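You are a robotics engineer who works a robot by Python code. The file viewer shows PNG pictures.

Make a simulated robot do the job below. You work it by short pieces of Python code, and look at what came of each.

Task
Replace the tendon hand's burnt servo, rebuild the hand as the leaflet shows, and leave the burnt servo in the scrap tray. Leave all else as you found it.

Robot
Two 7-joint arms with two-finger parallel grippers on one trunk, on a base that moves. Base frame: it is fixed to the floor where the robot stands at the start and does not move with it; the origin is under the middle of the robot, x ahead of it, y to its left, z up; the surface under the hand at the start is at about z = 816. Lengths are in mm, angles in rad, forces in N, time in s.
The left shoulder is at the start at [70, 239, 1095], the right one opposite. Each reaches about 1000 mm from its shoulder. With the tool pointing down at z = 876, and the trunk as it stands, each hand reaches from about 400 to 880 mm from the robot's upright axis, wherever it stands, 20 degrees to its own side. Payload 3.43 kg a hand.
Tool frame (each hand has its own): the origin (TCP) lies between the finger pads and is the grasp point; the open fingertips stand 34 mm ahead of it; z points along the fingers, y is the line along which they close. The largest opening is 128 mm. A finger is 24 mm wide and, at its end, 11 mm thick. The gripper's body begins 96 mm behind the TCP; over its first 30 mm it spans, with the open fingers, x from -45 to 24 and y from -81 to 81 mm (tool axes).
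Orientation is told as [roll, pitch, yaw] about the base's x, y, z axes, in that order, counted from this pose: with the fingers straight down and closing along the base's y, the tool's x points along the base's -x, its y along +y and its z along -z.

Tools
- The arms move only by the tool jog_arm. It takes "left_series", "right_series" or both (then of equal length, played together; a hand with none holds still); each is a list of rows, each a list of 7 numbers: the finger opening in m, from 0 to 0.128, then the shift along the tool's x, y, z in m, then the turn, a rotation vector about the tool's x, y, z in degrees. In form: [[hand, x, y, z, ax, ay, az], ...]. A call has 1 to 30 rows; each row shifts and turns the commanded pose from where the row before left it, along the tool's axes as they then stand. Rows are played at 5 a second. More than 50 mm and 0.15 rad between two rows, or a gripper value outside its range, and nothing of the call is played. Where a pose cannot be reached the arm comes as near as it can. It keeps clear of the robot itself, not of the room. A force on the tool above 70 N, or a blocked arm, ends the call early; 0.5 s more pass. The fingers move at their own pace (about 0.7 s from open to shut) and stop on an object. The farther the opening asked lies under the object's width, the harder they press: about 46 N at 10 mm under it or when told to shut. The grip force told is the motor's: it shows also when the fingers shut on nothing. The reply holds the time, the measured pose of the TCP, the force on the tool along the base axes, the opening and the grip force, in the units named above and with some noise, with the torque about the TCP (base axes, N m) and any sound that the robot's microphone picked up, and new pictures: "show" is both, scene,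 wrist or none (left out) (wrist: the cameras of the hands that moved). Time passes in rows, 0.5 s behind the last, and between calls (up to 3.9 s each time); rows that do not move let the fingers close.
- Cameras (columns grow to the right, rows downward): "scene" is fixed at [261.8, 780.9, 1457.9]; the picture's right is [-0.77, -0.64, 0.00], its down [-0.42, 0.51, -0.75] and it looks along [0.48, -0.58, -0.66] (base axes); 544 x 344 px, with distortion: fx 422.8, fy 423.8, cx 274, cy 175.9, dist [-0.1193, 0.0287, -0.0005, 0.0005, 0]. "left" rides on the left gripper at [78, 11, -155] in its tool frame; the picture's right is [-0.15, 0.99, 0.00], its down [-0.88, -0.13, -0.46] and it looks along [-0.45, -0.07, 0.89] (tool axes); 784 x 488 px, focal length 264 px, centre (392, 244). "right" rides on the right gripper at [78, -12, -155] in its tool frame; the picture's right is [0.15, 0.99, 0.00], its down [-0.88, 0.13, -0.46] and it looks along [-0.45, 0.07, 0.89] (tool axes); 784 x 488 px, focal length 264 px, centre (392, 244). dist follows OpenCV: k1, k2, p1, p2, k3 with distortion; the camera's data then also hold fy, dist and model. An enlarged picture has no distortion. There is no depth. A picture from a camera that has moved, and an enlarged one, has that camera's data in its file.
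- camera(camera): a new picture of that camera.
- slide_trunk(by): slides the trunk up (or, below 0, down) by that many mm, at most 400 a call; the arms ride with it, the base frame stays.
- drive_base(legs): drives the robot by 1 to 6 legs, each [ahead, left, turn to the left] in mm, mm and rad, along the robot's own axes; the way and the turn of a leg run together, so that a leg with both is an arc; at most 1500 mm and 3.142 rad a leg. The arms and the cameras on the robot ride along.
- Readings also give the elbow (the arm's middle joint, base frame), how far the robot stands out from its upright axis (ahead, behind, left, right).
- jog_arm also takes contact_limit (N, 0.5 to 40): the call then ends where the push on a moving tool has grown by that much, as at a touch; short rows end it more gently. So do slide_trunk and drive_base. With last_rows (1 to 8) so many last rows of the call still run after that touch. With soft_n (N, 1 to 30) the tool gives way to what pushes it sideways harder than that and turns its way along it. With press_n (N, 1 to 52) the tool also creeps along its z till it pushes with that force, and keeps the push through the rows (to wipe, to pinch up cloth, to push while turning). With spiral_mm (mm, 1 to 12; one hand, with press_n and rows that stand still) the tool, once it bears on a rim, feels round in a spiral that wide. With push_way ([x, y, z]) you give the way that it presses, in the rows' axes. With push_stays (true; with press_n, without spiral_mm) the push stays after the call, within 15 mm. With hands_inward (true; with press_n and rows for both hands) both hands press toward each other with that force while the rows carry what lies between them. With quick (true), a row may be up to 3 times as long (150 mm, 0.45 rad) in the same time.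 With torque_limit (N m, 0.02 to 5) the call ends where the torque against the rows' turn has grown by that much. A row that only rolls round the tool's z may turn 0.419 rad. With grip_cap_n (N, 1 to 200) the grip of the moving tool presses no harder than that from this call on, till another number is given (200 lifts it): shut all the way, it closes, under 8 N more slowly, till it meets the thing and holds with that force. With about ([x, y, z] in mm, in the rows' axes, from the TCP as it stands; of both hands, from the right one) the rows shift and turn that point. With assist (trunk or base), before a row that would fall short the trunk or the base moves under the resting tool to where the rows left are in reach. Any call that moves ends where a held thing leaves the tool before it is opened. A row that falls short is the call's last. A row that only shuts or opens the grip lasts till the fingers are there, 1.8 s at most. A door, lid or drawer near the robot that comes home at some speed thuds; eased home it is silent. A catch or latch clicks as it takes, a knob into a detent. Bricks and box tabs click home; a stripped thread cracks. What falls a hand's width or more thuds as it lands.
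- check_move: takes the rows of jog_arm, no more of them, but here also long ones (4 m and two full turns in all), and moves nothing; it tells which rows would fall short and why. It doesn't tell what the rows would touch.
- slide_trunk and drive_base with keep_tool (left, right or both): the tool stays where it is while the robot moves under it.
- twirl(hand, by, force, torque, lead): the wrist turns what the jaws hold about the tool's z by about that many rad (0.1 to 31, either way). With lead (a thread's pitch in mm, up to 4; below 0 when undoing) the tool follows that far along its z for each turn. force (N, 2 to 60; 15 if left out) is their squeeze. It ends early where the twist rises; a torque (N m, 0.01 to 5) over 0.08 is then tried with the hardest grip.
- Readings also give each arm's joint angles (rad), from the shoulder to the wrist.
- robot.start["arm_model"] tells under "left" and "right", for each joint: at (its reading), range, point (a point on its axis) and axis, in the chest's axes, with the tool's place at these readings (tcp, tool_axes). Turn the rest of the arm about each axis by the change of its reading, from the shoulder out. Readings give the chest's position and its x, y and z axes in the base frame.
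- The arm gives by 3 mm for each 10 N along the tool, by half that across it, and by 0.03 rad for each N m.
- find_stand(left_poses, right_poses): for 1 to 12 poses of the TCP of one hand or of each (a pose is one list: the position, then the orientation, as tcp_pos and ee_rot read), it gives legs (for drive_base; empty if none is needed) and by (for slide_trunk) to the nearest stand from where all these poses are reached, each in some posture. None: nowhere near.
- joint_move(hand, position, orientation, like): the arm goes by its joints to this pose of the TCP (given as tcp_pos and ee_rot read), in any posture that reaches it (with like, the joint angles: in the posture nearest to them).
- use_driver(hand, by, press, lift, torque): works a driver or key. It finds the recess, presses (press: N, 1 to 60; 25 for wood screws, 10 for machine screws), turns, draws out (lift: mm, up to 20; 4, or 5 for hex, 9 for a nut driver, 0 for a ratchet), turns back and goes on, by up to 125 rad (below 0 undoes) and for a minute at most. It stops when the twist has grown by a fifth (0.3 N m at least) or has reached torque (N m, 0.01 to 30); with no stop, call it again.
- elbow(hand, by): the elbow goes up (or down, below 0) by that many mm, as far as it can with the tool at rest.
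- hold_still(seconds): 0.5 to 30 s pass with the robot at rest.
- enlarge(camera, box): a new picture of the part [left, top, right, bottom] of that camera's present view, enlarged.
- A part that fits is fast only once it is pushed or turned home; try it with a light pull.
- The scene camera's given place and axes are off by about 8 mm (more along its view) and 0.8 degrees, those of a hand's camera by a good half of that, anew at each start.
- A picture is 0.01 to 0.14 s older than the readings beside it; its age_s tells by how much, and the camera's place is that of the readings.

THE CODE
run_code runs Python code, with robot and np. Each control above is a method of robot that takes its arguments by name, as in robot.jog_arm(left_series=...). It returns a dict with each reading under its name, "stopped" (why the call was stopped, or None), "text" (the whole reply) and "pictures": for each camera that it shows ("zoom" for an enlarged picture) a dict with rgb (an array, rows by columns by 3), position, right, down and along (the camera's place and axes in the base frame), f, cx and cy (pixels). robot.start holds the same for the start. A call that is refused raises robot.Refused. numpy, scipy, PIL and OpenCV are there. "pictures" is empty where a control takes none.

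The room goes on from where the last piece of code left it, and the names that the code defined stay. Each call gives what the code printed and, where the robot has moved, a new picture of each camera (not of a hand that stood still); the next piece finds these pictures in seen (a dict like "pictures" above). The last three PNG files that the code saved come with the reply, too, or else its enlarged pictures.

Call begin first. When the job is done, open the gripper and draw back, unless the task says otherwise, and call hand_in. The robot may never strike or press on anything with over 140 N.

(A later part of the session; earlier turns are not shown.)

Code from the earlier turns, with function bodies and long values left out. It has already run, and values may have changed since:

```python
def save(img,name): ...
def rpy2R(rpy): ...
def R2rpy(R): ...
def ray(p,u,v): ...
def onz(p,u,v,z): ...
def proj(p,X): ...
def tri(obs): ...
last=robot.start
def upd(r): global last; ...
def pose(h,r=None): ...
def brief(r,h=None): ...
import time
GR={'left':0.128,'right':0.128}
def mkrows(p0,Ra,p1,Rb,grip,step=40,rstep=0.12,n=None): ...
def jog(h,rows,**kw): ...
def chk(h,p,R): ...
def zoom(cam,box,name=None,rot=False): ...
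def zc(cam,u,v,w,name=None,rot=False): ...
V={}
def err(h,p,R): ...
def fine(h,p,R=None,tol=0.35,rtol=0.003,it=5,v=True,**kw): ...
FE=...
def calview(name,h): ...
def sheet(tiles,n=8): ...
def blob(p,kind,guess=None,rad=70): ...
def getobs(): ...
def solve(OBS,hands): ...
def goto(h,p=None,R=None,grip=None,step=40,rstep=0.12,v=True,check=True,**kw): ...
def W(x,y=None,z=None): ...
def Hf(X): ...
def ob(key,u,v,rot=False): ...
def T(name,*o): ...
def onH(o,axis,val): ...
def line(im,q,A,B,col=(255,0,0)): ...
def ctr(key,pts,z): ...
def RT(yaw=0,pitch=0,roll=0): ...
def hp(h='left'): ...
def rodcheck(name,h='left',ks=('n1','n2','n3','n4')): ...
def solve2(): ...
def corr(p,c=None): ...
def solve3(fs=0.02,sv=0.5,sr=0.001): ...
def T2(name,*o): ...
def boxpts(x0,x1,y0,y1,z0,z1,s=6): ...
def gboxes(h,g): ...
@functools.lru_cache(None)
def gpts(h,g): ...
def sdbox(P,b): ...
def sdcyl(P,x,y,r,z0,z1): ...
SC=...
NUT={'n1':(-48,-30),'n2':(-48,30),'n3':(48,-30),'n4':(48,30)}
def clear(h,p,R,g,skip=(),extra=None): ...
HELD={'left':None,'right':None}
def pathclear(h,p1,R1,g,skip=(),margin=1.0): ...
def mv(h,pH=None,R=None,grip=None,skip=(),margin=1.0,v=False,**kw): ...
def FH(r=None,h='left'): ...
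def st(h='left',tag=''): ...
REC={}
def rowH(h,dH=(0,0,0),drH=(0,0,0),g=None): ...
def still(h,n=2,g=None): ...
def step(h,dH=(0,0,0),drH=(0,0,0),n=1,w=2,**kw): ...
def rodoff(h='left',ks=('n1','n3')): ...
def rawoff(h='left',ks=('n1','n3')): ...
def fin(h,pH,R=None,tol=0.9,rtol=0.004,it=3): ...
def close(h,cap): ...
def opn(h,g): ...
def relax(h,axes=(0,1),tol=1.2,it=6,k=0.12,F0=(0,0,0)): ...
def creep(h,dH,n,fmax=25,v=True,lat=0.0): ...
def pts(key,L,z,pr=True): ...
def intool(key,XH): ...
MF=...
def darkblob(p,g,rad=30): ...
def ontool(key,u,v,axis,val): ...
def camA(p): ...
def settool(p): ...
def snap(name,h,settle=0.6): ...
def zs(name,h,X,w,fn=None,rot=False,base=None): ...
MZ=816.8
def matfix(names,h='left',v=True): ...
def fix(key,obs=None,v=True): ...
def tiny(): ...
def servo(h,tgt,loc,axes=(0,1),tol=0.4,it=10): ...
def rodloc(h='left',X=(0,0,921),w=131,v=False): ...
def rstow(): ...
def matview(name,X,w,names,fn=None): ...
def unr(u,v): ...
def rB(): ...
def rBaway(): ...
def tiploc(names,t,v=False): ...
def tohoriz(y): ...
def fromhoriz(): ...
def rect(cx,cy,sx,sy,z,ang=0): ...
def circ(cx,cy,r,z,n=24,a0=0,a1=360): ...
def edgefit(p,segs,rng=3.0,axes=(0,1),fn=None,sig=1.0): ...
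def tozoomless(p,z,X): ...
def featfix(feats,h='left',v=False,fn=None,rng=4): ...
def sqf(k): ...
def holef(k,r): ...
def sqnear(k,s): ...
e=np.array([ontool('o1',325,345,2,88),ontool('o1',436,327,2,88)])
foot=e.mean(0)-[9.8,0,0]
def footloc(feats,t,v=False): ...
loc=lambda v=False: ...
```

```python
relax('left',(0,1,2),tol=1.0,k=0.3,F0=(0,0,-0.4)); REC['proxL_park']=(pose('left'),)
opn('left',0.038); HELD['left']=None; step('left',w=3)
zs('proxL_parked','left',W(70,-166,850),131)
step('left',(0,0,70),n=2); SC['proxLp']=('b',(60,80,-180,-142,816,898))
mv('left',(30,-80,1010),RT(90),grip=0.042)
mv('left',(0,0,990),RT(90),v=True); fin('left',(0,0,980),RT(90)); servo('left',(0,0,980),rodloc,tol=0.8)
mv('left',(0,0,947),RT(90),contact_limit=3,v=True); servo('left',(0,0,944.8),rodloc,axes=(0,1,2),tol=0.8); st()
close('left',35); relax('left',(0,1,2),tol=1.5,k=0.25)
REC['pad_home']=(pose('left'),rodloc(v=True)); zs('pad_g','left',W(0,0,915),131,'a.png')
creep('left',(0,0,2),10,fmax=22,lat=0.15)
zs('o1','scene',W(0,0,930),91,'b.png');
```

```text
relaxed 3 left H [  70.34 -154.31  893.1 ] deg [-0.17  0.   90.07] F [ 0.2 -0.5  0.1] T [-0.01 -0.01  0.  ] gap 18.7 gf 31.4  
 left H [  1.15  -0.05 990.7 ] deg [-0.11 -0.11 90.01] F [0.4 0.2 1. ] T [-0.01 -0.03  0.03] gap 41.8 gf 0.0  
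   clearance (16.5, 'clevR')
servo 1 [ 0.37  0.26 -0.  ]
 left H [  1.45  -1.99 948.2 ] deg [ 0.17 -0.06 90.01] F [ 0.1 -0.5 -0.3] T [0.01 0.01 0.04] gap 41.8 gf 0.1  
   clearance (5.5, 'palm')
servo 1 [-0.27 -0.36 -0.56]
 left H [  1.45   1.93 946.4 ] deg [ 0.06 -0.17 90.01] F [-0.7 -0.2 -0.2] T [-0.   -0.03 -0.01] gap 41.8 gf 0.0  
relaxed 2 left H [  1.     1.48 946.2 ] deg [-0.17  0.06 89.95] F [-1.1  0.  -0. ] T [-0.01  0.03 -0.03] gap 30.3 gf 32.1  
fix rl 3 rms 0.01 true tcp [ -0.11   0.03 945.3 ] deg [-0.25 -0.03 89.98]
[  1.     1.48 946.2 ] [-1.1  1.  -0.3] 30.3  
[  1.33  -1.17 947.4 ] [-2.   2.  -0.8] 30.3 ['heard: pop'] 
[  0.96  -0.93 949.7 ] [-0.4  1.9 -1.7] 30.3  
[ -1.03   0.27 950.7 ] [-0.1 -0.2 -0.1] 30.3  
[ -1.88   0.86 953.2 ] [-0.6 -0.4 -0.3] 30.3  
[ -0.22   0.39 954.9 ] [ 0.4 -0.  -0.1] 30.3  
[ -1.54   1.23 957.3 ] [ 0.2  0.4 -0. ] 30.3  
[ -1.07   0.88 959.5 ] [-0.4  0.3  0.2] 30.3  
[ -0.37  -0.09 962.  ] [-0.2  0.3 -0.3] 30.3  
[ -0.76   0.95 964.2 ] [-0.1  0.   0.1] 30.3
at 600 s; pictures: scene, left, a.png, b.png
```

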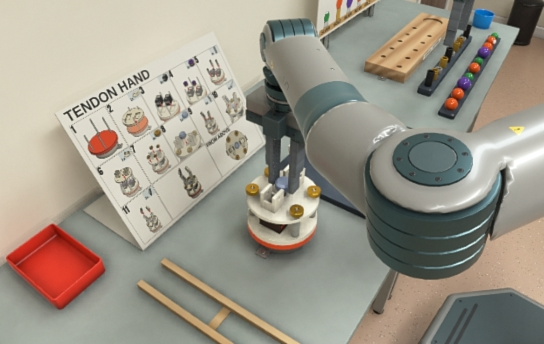

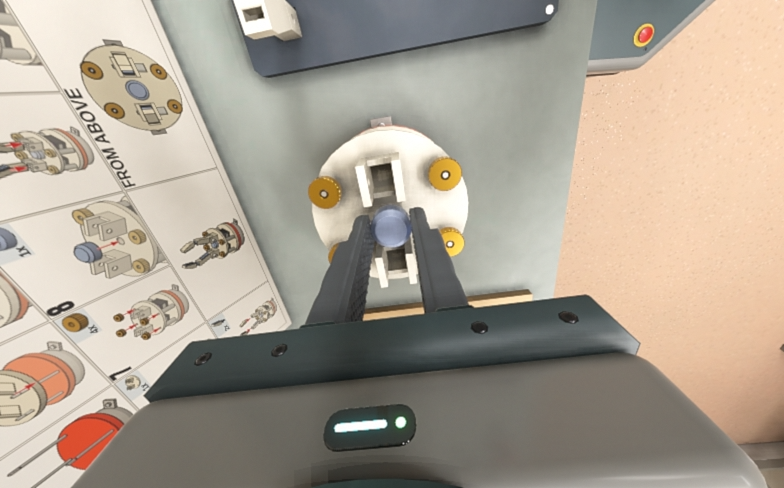

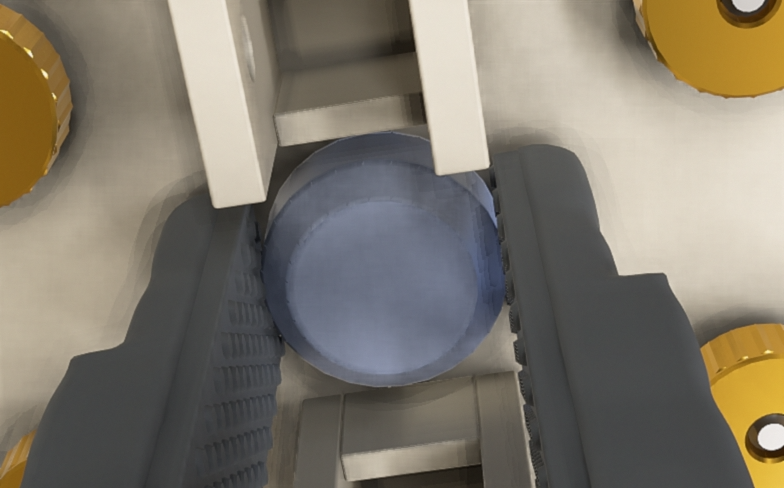

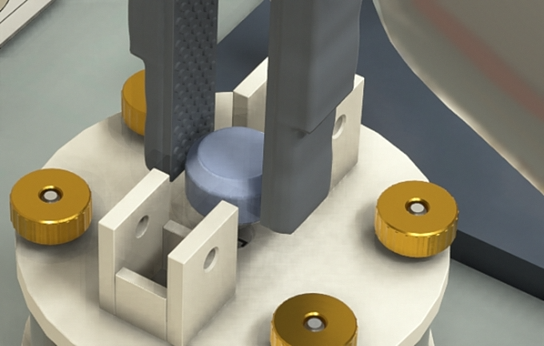

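```python
del SC['pad']; HELD['left']=np.vstack([boxpts(-15,15,-15,15,22,37),boxpts(-6,6,-6,6,37,45)])
step('left',(0,0,45)); mv('left',(-60,-150,1000),RT(40)); mv('left',(-50,-394,900),RT(0),v=True)
featfix([holef('padh',7)],v=True,fn='a.png')
def like(z): z.update({k:V['mf'][k] for k in('position','right','down','along')}); return settool(z)
z=like(zs('o1','left',W(-100,-320,851),131,'b.png'));
```

```text
left H [ -48.75 -399.15  900.9 ] deg [-0.06 -0.06  0.  ] F [-0.  -0.1  0.6] T [0.   0.   0.01] gap 30.3 gf 31.9  
   clearance (18.5, 'newservo')
  feat (-80, -396, 816.8) [-0.22  2.69  0.  ] q 4.64
fix mf 1 rms 0.01 true tcp [ -49.91 -401.16  900.96] deg [-0.13 -0.01  0.01]
at 606 s; pictures: scene, left, a.png, b.png
```

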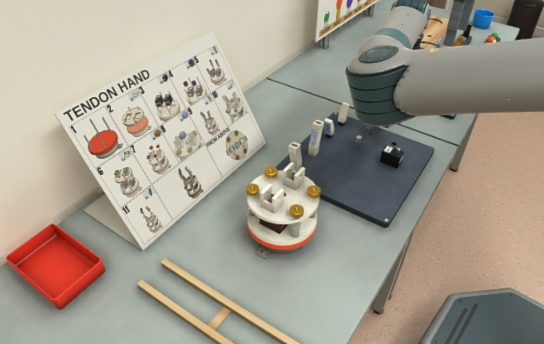

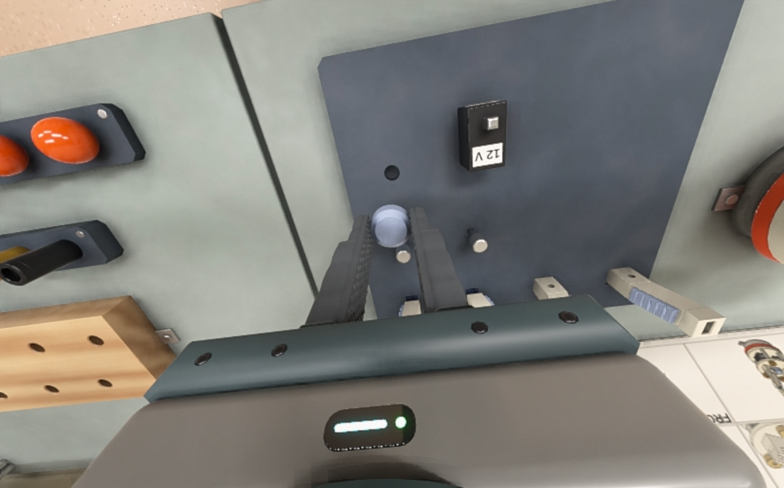

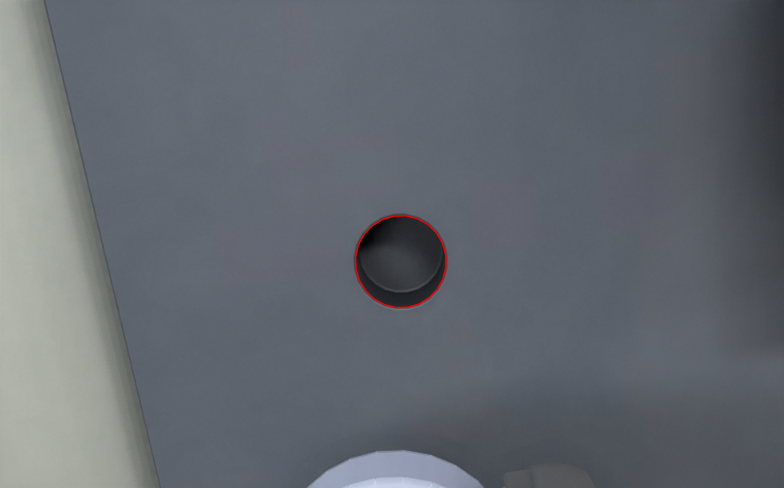

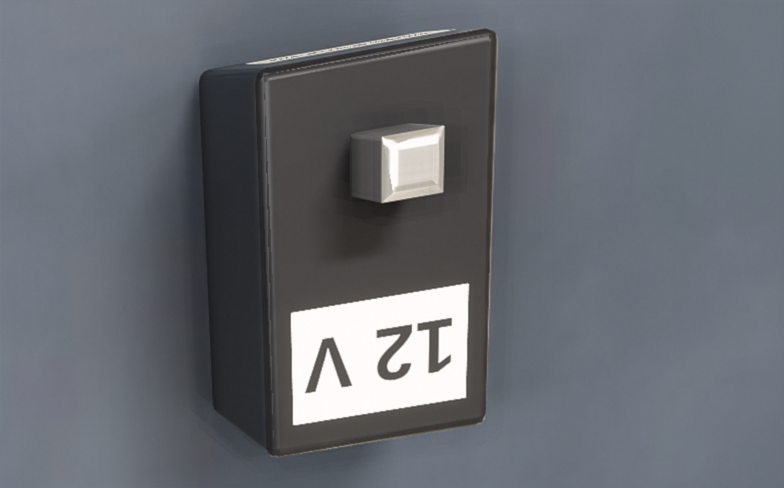

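```python
LB=pts('o1',[(290,311),(469,283),(466,398),(293,425)],851)
labf=(tuple(LB.mean(0)),[(LB[i],LB[(i+1)%4]) for i in range(4)])
mv('left',(-80,-394,868),RT(0),v=True)
loc=lambda v=False: footloc([labf],(0,0,44),v)
servo('left',(-80,-396,0),loc); print(loc(True))
creep('left',(0,0,-1.5),14,fmax=3,lat=0.2)
zs('o1','scene',W(-80,-396,MZ),91,'b.png');
```

```text
o1 [[-96.3, -331.9], [-96.2, -309.7], [-82.1, -309.6], [-82.1, -331.7]] ctr [ -89.17 -320.74  851.  ]
 left H [ -82.07 -394.67  869.6 ] deg [-0.06 -0.06  0.  ] F [ 0.1 -0.2  0. ] T [-0.03 -0.02  0.  ] gap 30.3 gf 31.9  
   clearance (7.0, 'mat')
servo 3 [-0.14 -0.17 -0.  ]
  feat (np.float64(-89.1671306783407), np.float64(-320.73984394923536), np.float64(851.0)) [0.14 1.46 0.  ] q 7.69
fix mf 1 rms 0.01 true tcp [ -79.9  -395.76  868.65] deg [-0.09 -0.05  0.03]
[ -79.86  -395.826  824.646]
[ -79.62 -394.31  867.3 ] [ 0.   0.2 -0.2] 30.3  
[ -78.56 -394.82  866.7 ] [-0.4  0.4 -0. ] 30.3  
[ -77.16 -394.86  864.8 ] [-0.5  0.3 -0.1] 30.3  
[ -77.69 -394.11  861.9 ] [-0.1  0.1 -0.7] 30.3  
[ -78.1  -394.17  861.5 ] [ 0.1 -0.2 -0.2] 30.3  
[ -77.57 -393.92  859.7 ] [-0.2 -0.   0.2] 30.3  
[ -78.43 -394.53  857.6 ] [ 0.  -0.4  0. ] 30.3  
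[ -78.75 -393.7   857.2 ] [ 0.1 -0.3 -0.2] 30.3  
[ -78.24 -394.55  855.4 ] [-0.  -0.3  0. ] 30.3  
[ -77.91 -393.28  853.2 ] [-0.1 -0.2  0.3] 30.3  
[ -77.91 -393.28  853.2 ] [-1.2  1.1  4. ] 30.3
at 617 s; pictures: scene, left, b.png
```

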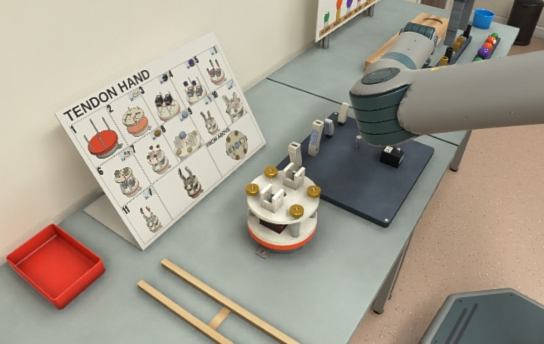

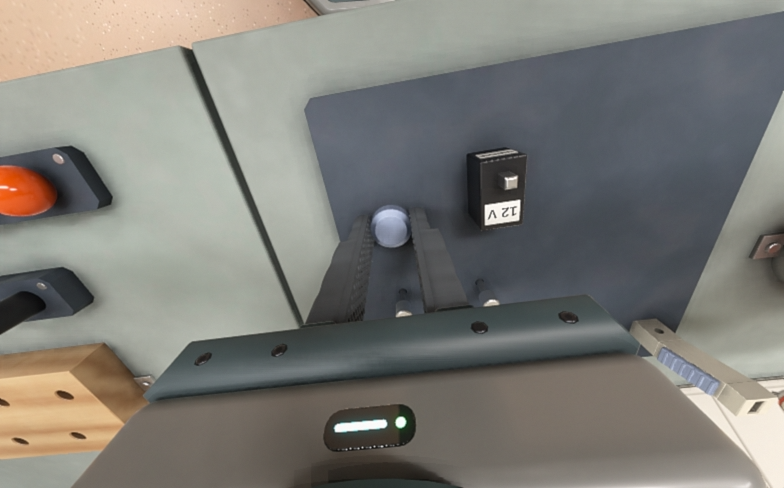

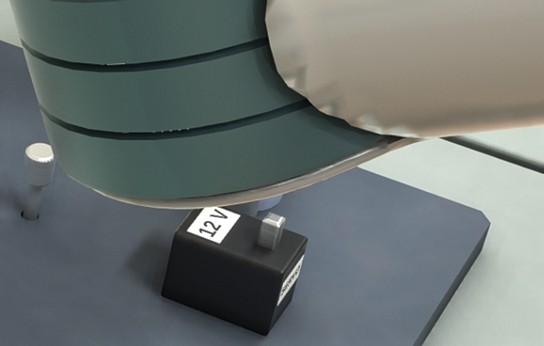

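```python
relax('left',(0,1,2),tol=1.0,k=0.3); REC['pad_park']=(pose('left'),loc(True))
opn('left',0.042); HELD['left']=None
step('left',(0,0,70),n=2); SC['padp']=('c',(-80,-396,16,816,834))
mv('left',(-60,-150,1000),RT(0),grip=0.034); mv('left',(-48,-30,985),RT(-45),v=True)
rB()
zs('nut0','right',W(-48,-30,915),131,'a.png',True)
fin('left',(-48,-30,965),RT(-45)); servo('left',(-48,-30,965),rodloc,tol=0.6)
mv('left',(-48,-30,948),RT(-45),contact_limit=3,v=True,margin=0); servo('left',(-48,-30,945.8),rodloc,axes=(0,1,2),tol=0.7); rodloc(v=True)
close('left',40); relax('left',(0,1,2),tol=1.5,k=0.25)
def roll(h,deg,n,g=None,w=2,**kw):
    return jog(h,[[GR[h] if g is None else g,0,0,0,0,0,-deg/n]]*n+still(h,w,g),**kw)
for i in range(6):
    roll('left',3,1); st()
zs('o1','right',W(-48,-30,915),131,'b.png',True);
```

```text
relaxed 3 left H [ -79.37 -393.84  852.  ] deg [-0.06 -0.06  0.  ] F [ 0.1 -0.1 -0.3] T [0.   0.   0.01] gap 30.3 gf 32.5  
  feat (np.float64(-89.1671306783407), np.float64(-320.73984394923536), np.float64(851.0)) [-0.49  0.8   0.  ] q 7.22
fix mf 1 rms 0.00 true tcp [ -78.61 -395.35  852.92] deg [-0.12 -0.05  0.07]
 left H [-48.08 -29.53 984.5 ] deg [ -0.17   0.06 -45.03] F [ 0.5  0.6 -0.1] T [ 0.02 -0.04 -0.04] gap 34.5 gf 0.0  
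   clearance (9.7, 'clevR')
servo 0 [ 0.3   0.19 -0.  ]
 left H [-46.69 -31.69 948.6 ] deg [ -0.4    0.23 -45.03] F [ 0.6  0.4 -1. ] T [-0.03  0.02 -0.01] gap 34.5 gf 0.0  
   clearance (3.7, 'n1')
servo 4 [0.24 0.35 0.24]
fix rl 4 rms 0.01 true tcp [-48.24 -30.35 945.55] deg [ -0.44   0.13 -44.92]
relaxed 1 left H [-47.67 -29.47 945.8 ] deg [ -0.46  -0.23 -44.98] F [-0.4 -0.6  0.3] T [ 0.08 -0.05  0.05] gap 23.5 gf 37.0  
 left H [-47.67 -29.47 945.8 ] deg [ -0.57  -0.11 -42.4 ] F [-2.6  0.2  0.3] T [-0.01 -0.04 -0.13] gap 23.5 gf 36.5  
 left H [-47.67 -29.47 945.8 ] deg [ -0.57  -0.06 -39.25] F [-3.6  0.7 -0.3] T [ 0.1  -0.05 -0.05] gap 23.5 gf 36.8  
 left H [-47.67 -29.47 945.8 ] deg [ -0.52   0.   -36.27] F [-2.8  0.7  0. ] T [ 0.02 -0.04 -0.1 ] gap 23.5 gf 36.6  
 left H [-47.57 -29.48 945.8 ] deg [ -0.4    0.17 -33.4 ] F [-3.2  1.4  0.1] T [ 0.02 -0.06 -0.08] gap 23.5 gf 36.3  
 left H [-47.58 -29.58 945.8 ] deg [ -0.46   0.17 -30.02] F [-2.8  1.1 -0.2] T [-0.12  0.1  -0.08] gap 23.5 gf 36.4  
 left H [-47.58 -29.58 945.8 ] deg [ -0.34   0.17 -27.39] F [-2.4  1.5  0. ] T [ 0.06 -0.02 -0.1 ] gap 23.5 gf 36.2
at 645 s; pictures: scene, right, left, a.png, b.png
```

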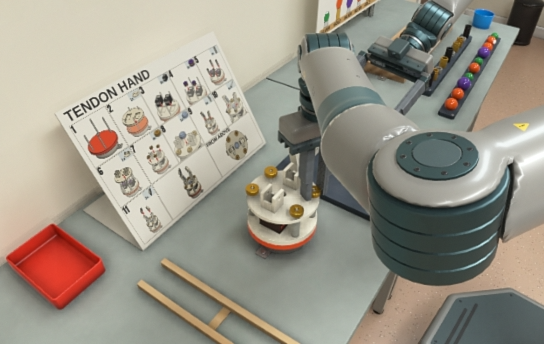

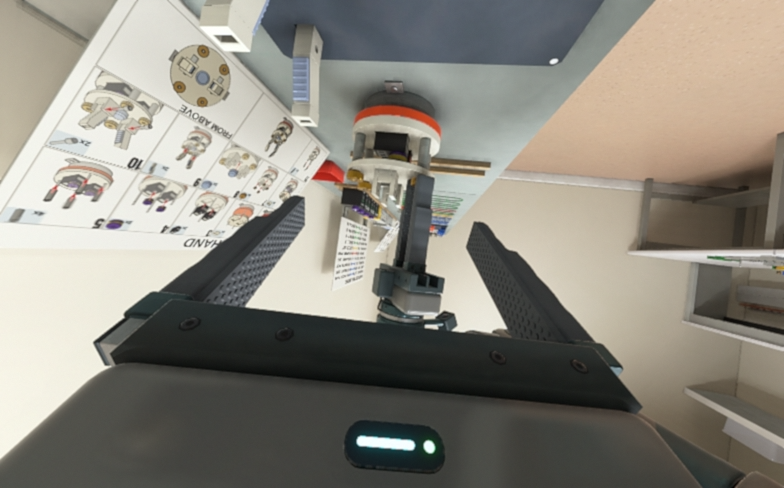

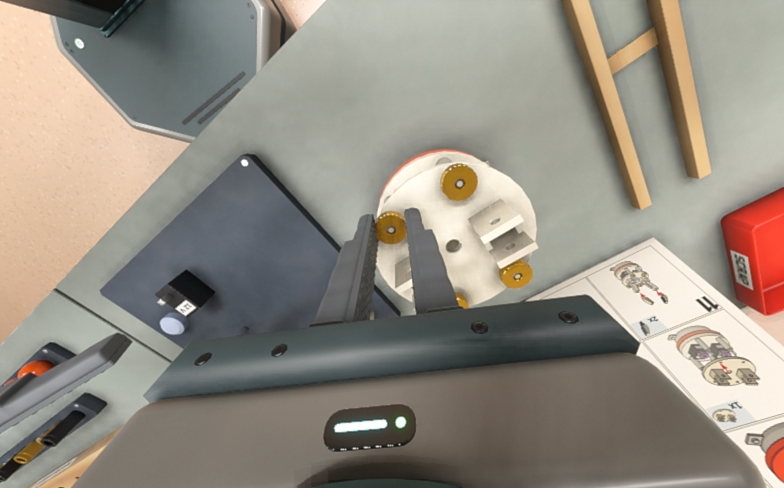

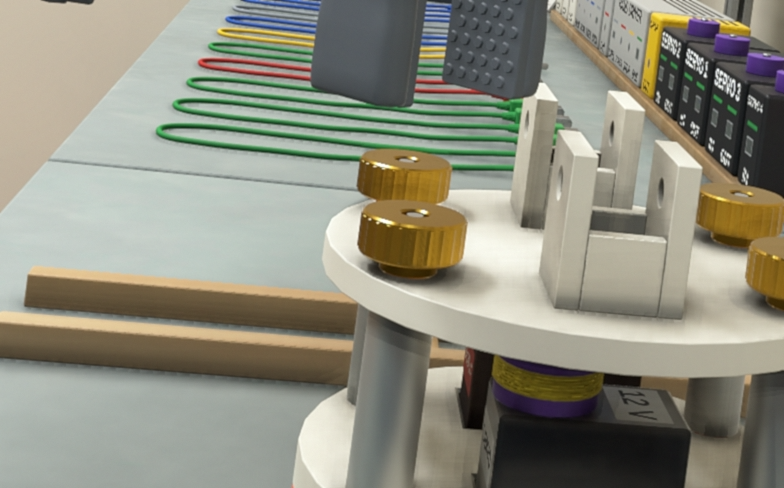

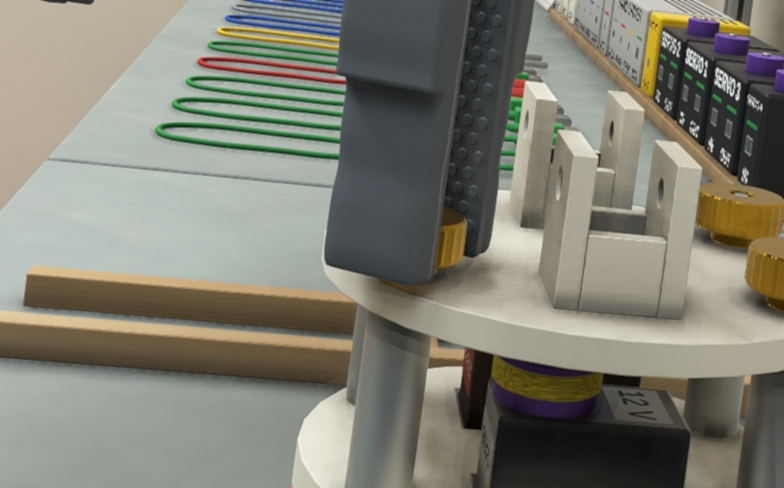

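```python
for i in range(4):
    roll('left',18,1); st()
def stroke(h,deg,dz=0,gopen=0.033,cap=25,**kw):
    # open, turn back, shut, turn by deg
    n=int(np.ceil(abs(deg)/23))
    jog(h,still(h,2,gopen)+[[gopen,0,0,0,0,0,deg/n]]*n+still(h,1,gopen))
    jog(h,still(h,3,0.0),grip_cap_n=cap)
    return jog(h,[[0.0,0,0,-dz/n/1000,0,0,-deg/n]]*n+still(h,3,0.0),**kw)
for i in range(3):
    stroke('left',90,0.25); st()
opn('left',0.033); step('left',(0,0,25))
zs('nut1','right',W(-48,-30,915),131,'b.png',True);
```

```text
left H [-47.57 -29.48 945.9 ] deg [-0.34  0.17 -9.28] F [-3.2  1.6 -0. ] T [ 0.06 -0.01 -0.03] gap 23.5 gf 37.0  
 left H [-47.56 -29.39 945.9 ] deg [-0.46  0.4   8.82] F [-3.   1.9 -0. ] T [ 0.02  0.01 -0.03] gap 23.2 gf 36.4  
 left H [-47.55 -29.29 946.  ] deg [-0.34  0.4  26.99] F [-3.1  1.5  0. ] T [ 0.05 -0.03 -0.04] gap 23.2 gf 36.4  
 left H [-47.75 -29.27 946.  ] deg [-0.29  0.29 44.98] F [-1.9  2.7  1. ] T [-0.05 -0.02  0.02] gap 23.2 gf 36.3  
 left H [-47.38 -28.6  945.6 ] deg [-0.23  0.29 45.21] F [ 0.3  1.6 -0.1] T [ 0.03 -0.01  0.  ] gap 23.2 gf 22.2  
 left H [-46.75 -28.36 945.6 ] deg [-0.17 -0.11 45.38] F [ 2.   3.3 -0.1] T [-0.01 -0.01 -0.02] gap 23.5 gf 22.4  
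 left H [-46.6  -28.88 945.4 ] deg [-0.23  0.   45.32] F [-1.3  2.9 -1.2] T [ 0.06 -0.01 -0.03] gap 23.5 gf 21.9
at 666 s; pictures: scene, left, b.png
```

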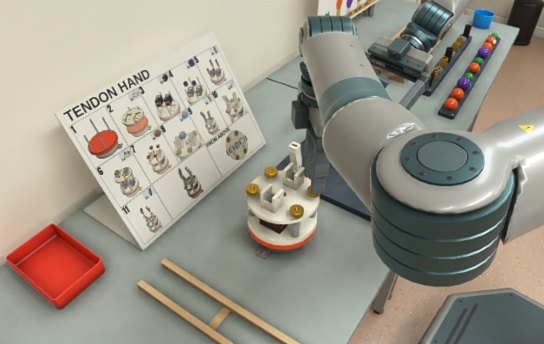

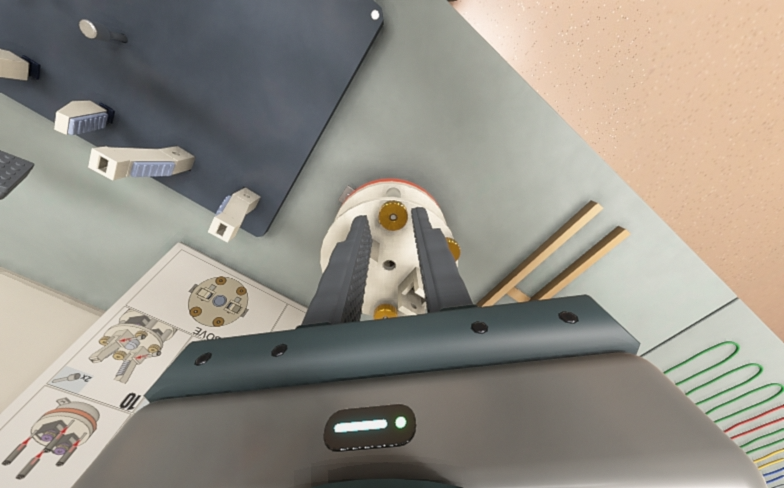

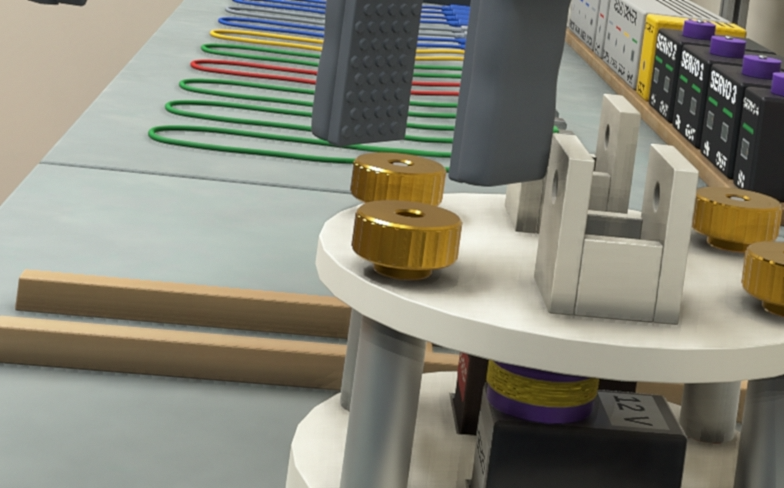

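```python
ONN=set(NUT)
def rodloc(h='left',v=False,excl=()):
    p=snap('rl',h,0); obs=[]
    for k in ONN:
        if k in excl: continue
        u,v_=proj(p,FE[k])
        if not(20<u<764 and 12<v_<300): continue
        z=zs('tmp2',h,FE[k],131,base=p); b=blob(z,'n',proj(corr(z),FE[k]),rad=25)
        if b: obs.append((FE[k],(b[1]-[z['cx'],z['cy']])*p['f']/z['f']+[p['cx'],p['cy']]))
    if len(obs)<1: raise RuntimeError('rods not seen')
    fix('rl',obs,v); return Hf(p['tcp'])
def pulltest(h='left'):
    f0=FH(h=h)[2]; tot=0; z0=hp(h)[0][2]
    for d in (1.5,1.5,1.5):
        step(h,(0,0,d),w=3); tot+=d; f=FH(h=h)[2]
        if f<-2.8: step(h,(0,0,-tot),w=2); return False,f
    return True,f
def undo(k,turns0=0,maxturns=12):
    t=turns0
    while t<maxturns:
        for j in range(2):
            r=stroke('left',90,0.25); t+=0.25
            if r['stopped']: raise RuntimeError(r['stopped'])
        f=FH()
        if np.linalg.norm(f[:2])>2.5: step('left',np.r_[np.clip(f[:2]*0.2,-0.8,0.8),0],w=3)
        free,fz=pulltest(); print(t,hp()[0],f,'pull',fz,last['left_finger_gap'],[l for l in last['text'].split('\n') if 'heard' in l] or '')
        if free: return t
ONN.discard('n1'); t0=time.time()
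step('left',(0,0,-22),contact_limit=3); servo('left',(-48,-30,946.8),rodloc,axes=(0,1,2),tol=0.7)
print(undo('n1',1),time.time()-t0)
zs('nut1','right',W(-48,-30,915),131,'b.png',True);
```

```text
Traceback (most recent call last):
  File "code78", line 30, in <module>
    step('left',(0,0,-22),contact_limit=3); servo('left',(-48,-30,946.8),rodloc,axes=(0,1,2),tol=0.7)
                                            ~~~~~^^^^^^^^^^^^^^^^^^^^^^^^^^^^^^^^^^^^^^^^^^^^^^^^^^^^
  File "code45", line 24, in servo
    e=(np.array(tgt,float)-loc())*m
                           ~~~^^
  File "code78", line 11, in rodloc
    if len(obs)<1: raise RuntimeError('rods not seen')
                   ^^^^^^^^^^^^^^^^^^^^^^^^^^^^^^^^^^^
RuntimeError: rods not seen
at 668 s; pictures: scene, left, 1685_zoom.png
```

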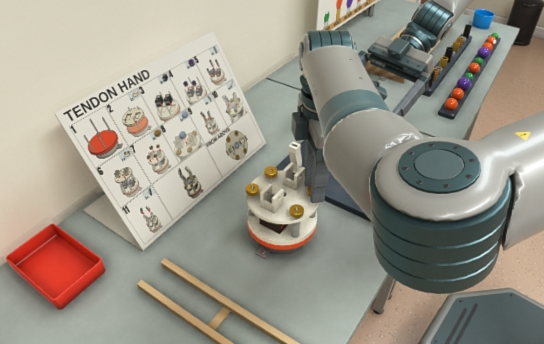

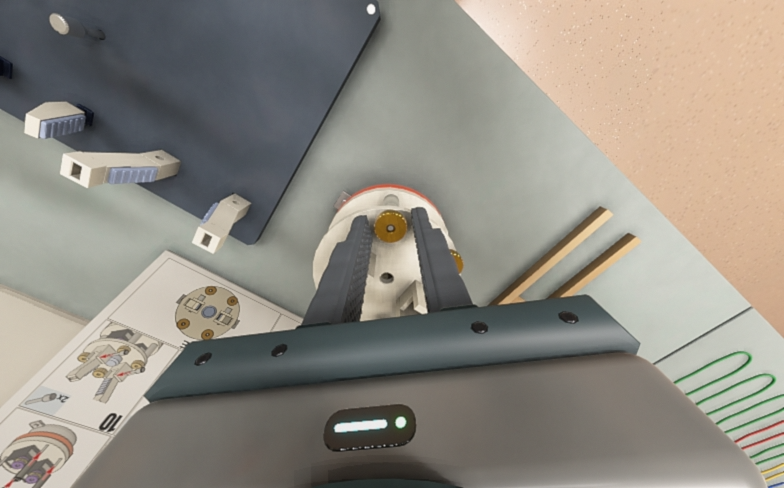

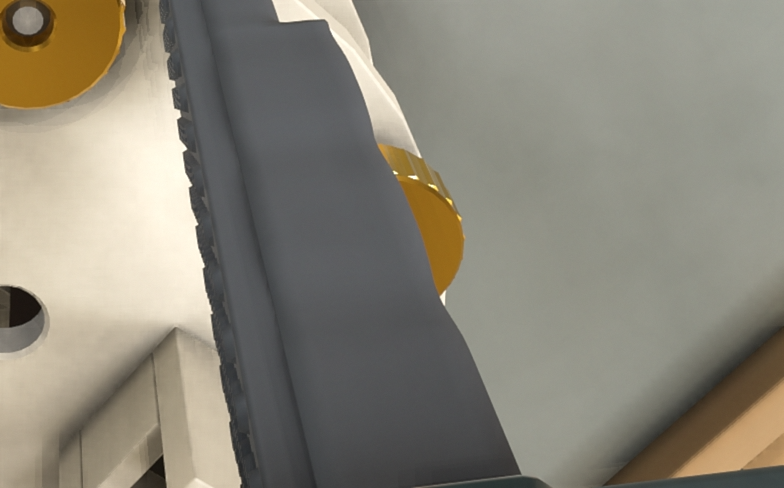

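```python
tiny(); ONN.add('n1'); t0=time.time()
servo('left',(-48,-30,946.8),rodloc,axes=(0,1,2),tol=0.7); ONN.discard('n1')
print(undo('n1',1),time.time()-t0)
zs('nut1','right',W(-48,-30,915),131,'b.png',True);
```

```text
servo 7 [-0.23 -0.06 -0.57]
1.5 [-47.37 -29.51 947.5 ] [ 1.4  3.5 -0.1] pull -4.5 23.3 
2.0 [-47.38 -28.6  949.  ] [-1.   2.6  1.3] pull -6.7 23.5 
2.5 [-46.24 -29.22 949.  ] [-3.5 -1.1 -0.1] pull -4.3 23.5 
3.0 [-47.13 -30.13 948.  ] [ 2.2  0.7 -3.5] pull -5.0 23.4 
3.5 [-47.17 -29.53 949.4 ] [ 1.8  0.4 -0.3] pull -7.3 23.4 
4.0 [-48.76 -30.27 950.4 ] [-0.  -1.9  0.6] pull -5.9 23.6 
4.5 [-49.73 -28.96 956.8 ] [1.7 0.4 0. ] pull -0.9 23.2 
4.5 116.55742025375366
at 763 s; pictures: scene, left, z.png, b.png
```

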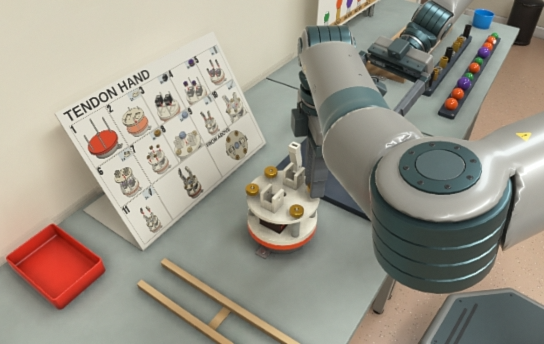

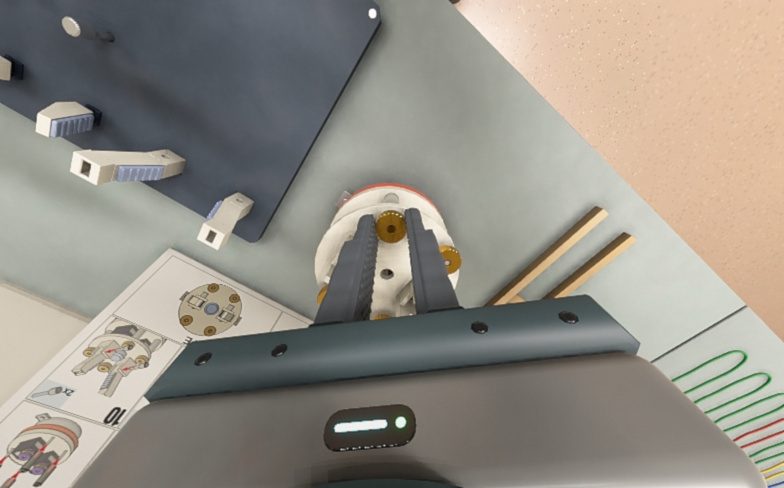

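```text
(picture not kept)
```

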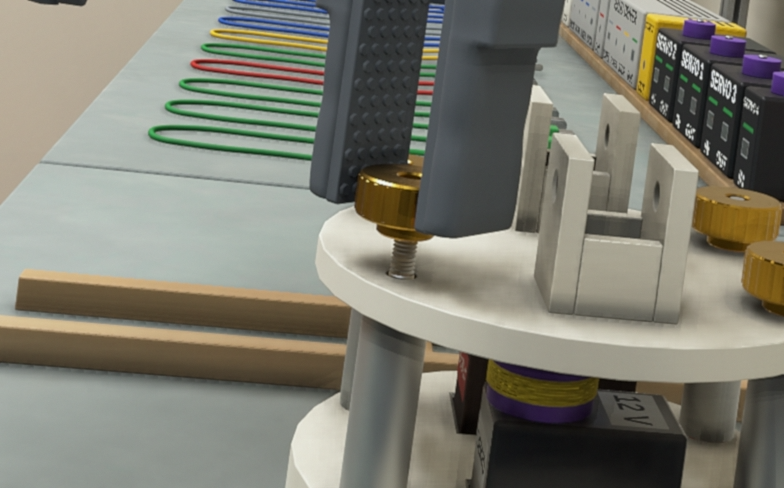

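```python
step('left',(0,0,12)); zs('nut1','right',W(-48,-30,920),131,'a.png',True)
del SC['n1']; step('left',(0,0,25)); rBaway()
NP={'n1':(-20,-168),'n2':(-20,-238),'n3':(-85,-168),'n4':(-85,-238)}
def parknut(k):
    HELD['left']=boxpts(-13,13,-13,13,24,38)
    x,y=NP[k]; a=hp()[0]
    mv('left',(a[0],a[1],max(a[2],995)))
    mv('left',(x,y,995),RT(0)); mv('left',(x,y,866),RT(0),v=True); fin('left',(x,y,861),RT(0))
    creep('left',(0,0,-1.5),10,fmax=2.5,v=False); st()
    step('left',(0,0,0.5)); REC[k+'_park']=hp()[0]
    opn('left',0.036); HELD['left']=None; step('left',(0,0,45)); SC[k+'p']=('c',(x,y,14,816,831))
parknut('n1')
zs('o1','left',W(*NP['n1'],828),131,'b.png')
mv('left',(-48,0,1000),RT(0)); mv('left',(-48,30,975),RT(-45),grip=0.033,v=True)
zs('o1','left',W(-48,-30,915),131,'c.png');
```

```text
left H [ -21.87 -169.59  868.  ] deg [ 0.17 -0.52  0.23] F [-0.4  0.5 -0.4] T [ 0.02  0.03 -0.03] gap 23.2 gf 21.9  
   clearance (12.0, 'mat')
 left H [ -17.36 -167.74  854.  ] deg [-0.23  0.23  0.11] F [-1.4 -0.2  3.6] T [-0.01  0.02  0.02] gap 23.2 gf 21.8  
 left H [-49.68  31.04 976.4 ] deg [  0.17   0.   -45.15] F [ 0.7  0.6 -0.1] T [0.   0.01 0.  ] gap 33.2 gf 0.2  
   clearance (4.2, 'clevL')
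at 786 s; pictures: scene, right, left, a.png, b.png, c.png
```

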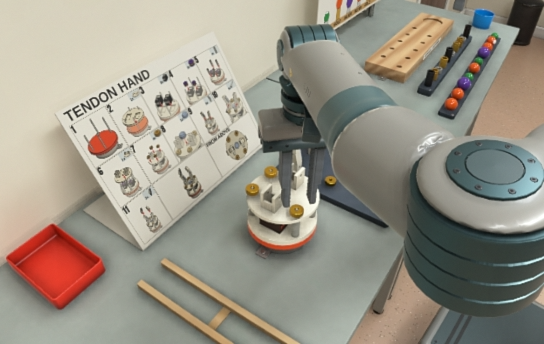

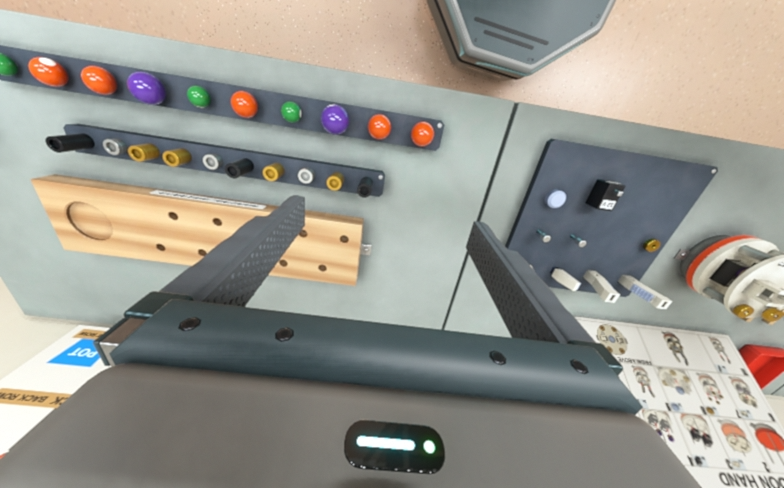

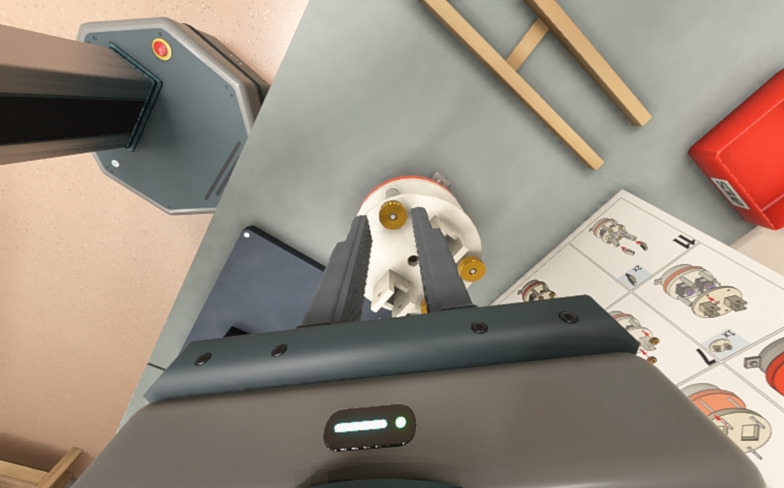

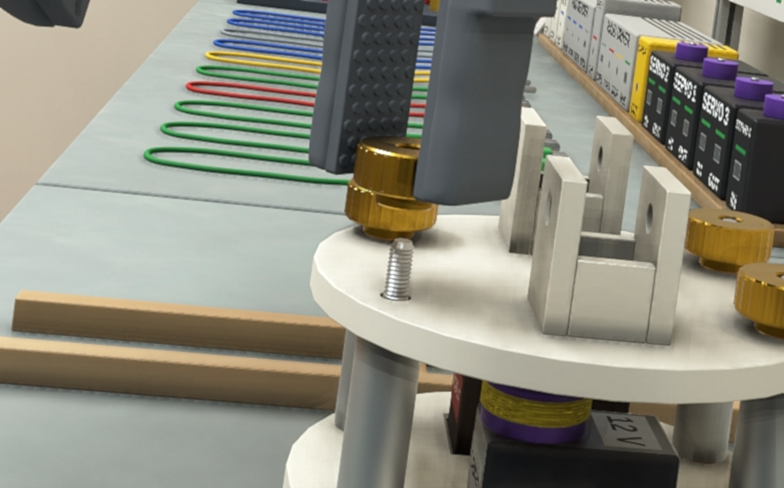

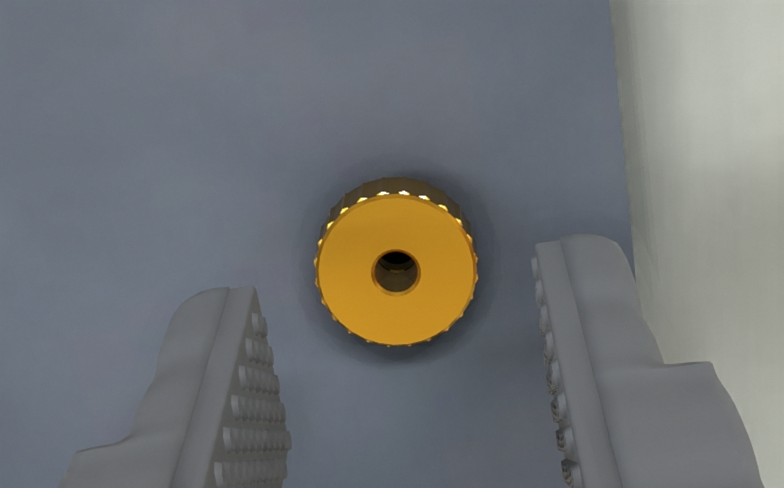

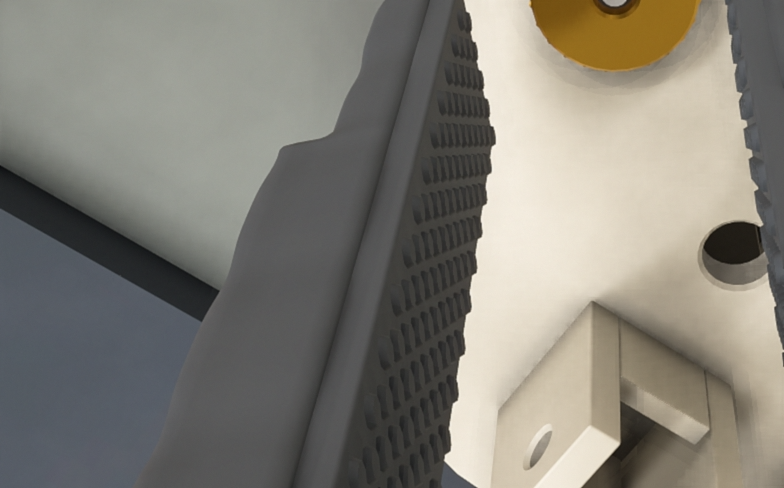

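```python
def takenut(k):
    x,y=NUT[k]
    mv('left',(x,y,985),RT(-45),grip=0.033); fin('left',(x,y,978),RT(-45)); servo('left',(x,y,978),rodloc,tol=0.8)
    step('left',(0,0,-29),n=2,contact_limit=3)
    if last['stopped']: st(); raise RuntimeError('touch')
    servo('left',(x,y,946),rodloc,axes=(0,1,2),tol=0.8); ONN.discard(k)
    close('left',40); relax('left',(0,1,2),tol=2,k=0.25,it=3)
    roll('left',10,2); st(); roll('left',80,4); t=0.25
    while t<8:
        r=stroke('left',90,0.25); t+=0.25
        if r['stopped']: raise RuntimeError(r['stopped'])
        f=FH()
        if np.linalg.norm(f)>3.5: step('left',np.clip(f*0.2,-0.8,0.8),w=2)
        if t>=4:
            free,fz=pulltest(); print(t,hp()[0],f,'pull',fz,last['left_finger_gap'])
            if free: break
    else: raise RuntimeError('not free')
    creep('left',(0,0,3),4,fmax=5,v=False); st(); del SC[k]
    if np.linalg.norm(FH())>3: raise RuntimeError('stuck')
    parknut(k); mv('left',(NP[k][0],NP[k][1],1000))
takenut('n2'); tiny()
```

```text
servo 0 [-0.38  0.11 -0.  ]
servo 1 [ 0.04 -0.32  0.61]
relaxed 1 left H [-47.13  30.38 945.2 ] deg [ -0.11   0.11 -44.98] F [ 0.1 -0.5  0.2] T [ 0.   -0.05  0.  ] gap 23.4 gf 36.3  
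 left H [-47.03  30.37 945.2 ] deg [ -0.17   0.29 -35.35] F [-4.   1.8  3.1] T [ 0.05  0.01 -0.11] gap 23.4 gf 37.4  
4.0 [-47.04  29.26 949.2 ] [-2.1 -2.4  0.6] pull -3.6 23.2
4.25 [-46.48  31.82 954.5 ] [-3.  -1.7  0.2] pull -0.8 23.8
 left H [-46.29  31.7  965.5 ] deg [ 0.23  0.06 44.98] F [-0.3 -0.1 -0.6] T [-0.04 -0.02  0.  ] gap 23.8 gf 21.8  
 left H [ -18.1  -239.53  865.  ] deg [ 0.23 -0.29 -0.11] F [-0.3  0.7 -0.4] T [-0.01 -0.01 -0.01] gap 23.8 gf 22.2  
   clearance (12.0, 'mat')
 left H [ -18.46 -239.09  855.6 ] deg [-0.29 -0.06  0.29] F [-1.3 -0.5  5.7] T [0.04 0.04 0.  ] gap 23.8 gf 21.9
at 906 s; pictures: scene, left, z.png
```

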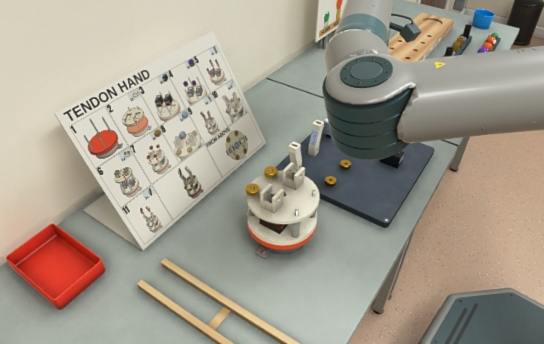

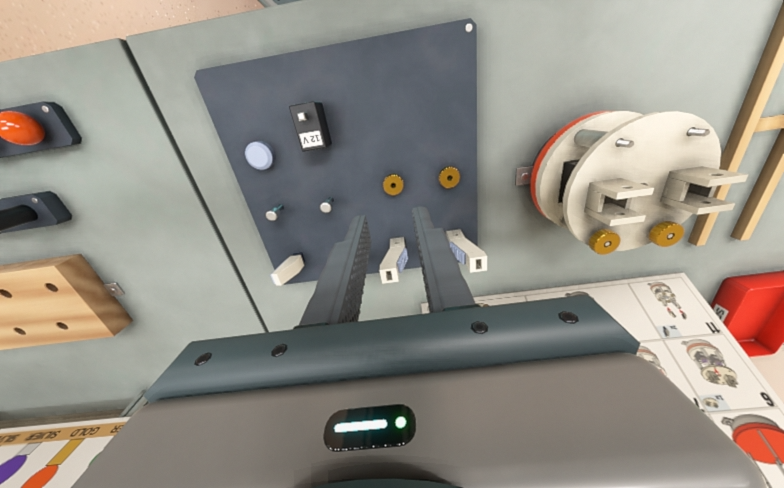

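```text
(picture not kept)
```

```python
mv('left',(20,-80,1010),RT(-30)); takenut('n3'); tiny()
```

```text
servo 0 [0.38 0.64 0.  ]
servo 1 [-0.22 -0.4   0.14]
relaxed 0 left H [ 47.63 -29.38 944.6 ] deg [ -0.17  -0.17 -45.15] F [ 0.8 -1.1  0.2] T [-0.   -0.02  0.04] gap 23.0 gf 35.8  
 left H [ 47.72 -29.39 944.6 ] deg [ -0.11  -0.23 -35.52] F [ 1.4 -1.6  0.6] T [ 0.03 -0.06 -0.1 ] gap 23.0 gf 36.8  
4.0 [ 49.22 -28.54 950.  ] [3.2 0.5 0.8] pull -3.7 23.6
4.25 [ 49.29 -27.84 955.4 ] [ 0.4  0.3 -0.1] pull -0.3 23.6
 left H [ 48.38 -29.86 967.8 ] deg [ 0.11 -0.06 44.86] F [ 0.4  0.1 -0.5] T [ 0.02 -0.   -0.02] gap 23.6 gf 22.7  
 left H [ -87.65 -164.13  866.3 ] deg [ 0.11  0.11 -0.4 ] F [ 0.1  1.1 -0.5] T [ 0.    0.01 -0.02] gap 23.6 gf 22.6  
   clearance (12.0, 'mat')
 left H [ -82.7  -167.85  854.2 ] deg [0.06 0.06 0.06] F [0.1 0.1 6.6] T [-0.03 -0.03  0.01] gap 23.6 gf 22.5
at 1024 s; pictures: scene, left, z.png
```

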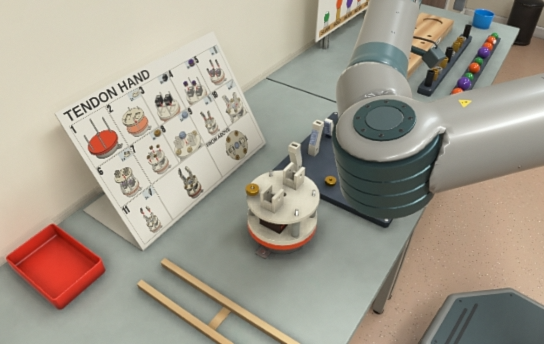

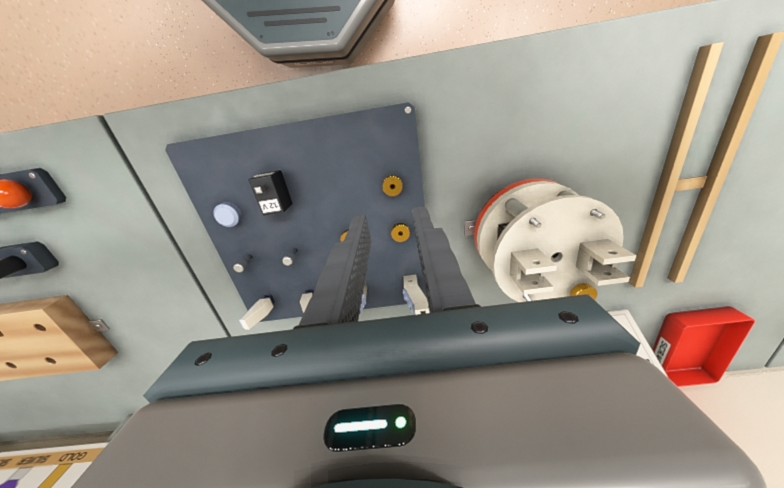

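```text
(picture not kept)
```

```python
assert 'n3' not in SC
mv('left',(20,-40,1010),RT(-30)); takenut('n4')
mv('left',(40,-10,1010),RT(0),grip=0.12); snap('palm0','left'); zs('palm0z','left',W(0,0,915),190,'a.png');
```

```text
servo 2 [ 0.43 -0.09 -0.  ]
servo 2 [-0.06 -0.29  0.39]
relaxed 1 left H [ 49.69  30.62 945.6 ] deg [ -0.06  -0.11 -44.92] F [ 0.2 -1.8  0.1] T [0.02 0.01 0.  ] gap 23.2 gf 36.7  
 left H [ 49.7   30.71 945.6 ] deg [ -0.06  -0.11 -35.18] F [-1.3 -3.2  0. ] T [-0.01 -0.02 -0.12] gap 23.2 gf 35.8  
4.0 [ 48.85  31.3  952.1 ] [ 3.2 -0.9 -0. ] pull -5.7 23.5
4.25 [ 48.95  31.29 958.7 ] [-1.3  0.7 -0.2] pull -0.4 23.7
 left H [ 48.97  29.48 968.8 ] deg [ 0.06  0.29 45.03] F [ 0.1 -0.1 -0.5] T [0.01 0.02 0.02] gap 23.7 gf 22.5  
 left H [ -82.32 -241.46  867.3 ] deg [-0.23 -0.34 -0.06] F [ 0.1 -0.7 -0.4] T [-0.02  0.02  0.05] gap 23.7 gf 22.7  
   clearance (12.0, 'mat')
 left H [ -86.8  -236.08  857.4 ] deg [ 0.29 -0.11 -0.23] F [0.4 0.6 6.5] T [0.   0.03 0.03] gap 23.7 gf 22.0
at 1149 s; pictures: scene, left, a.png
```

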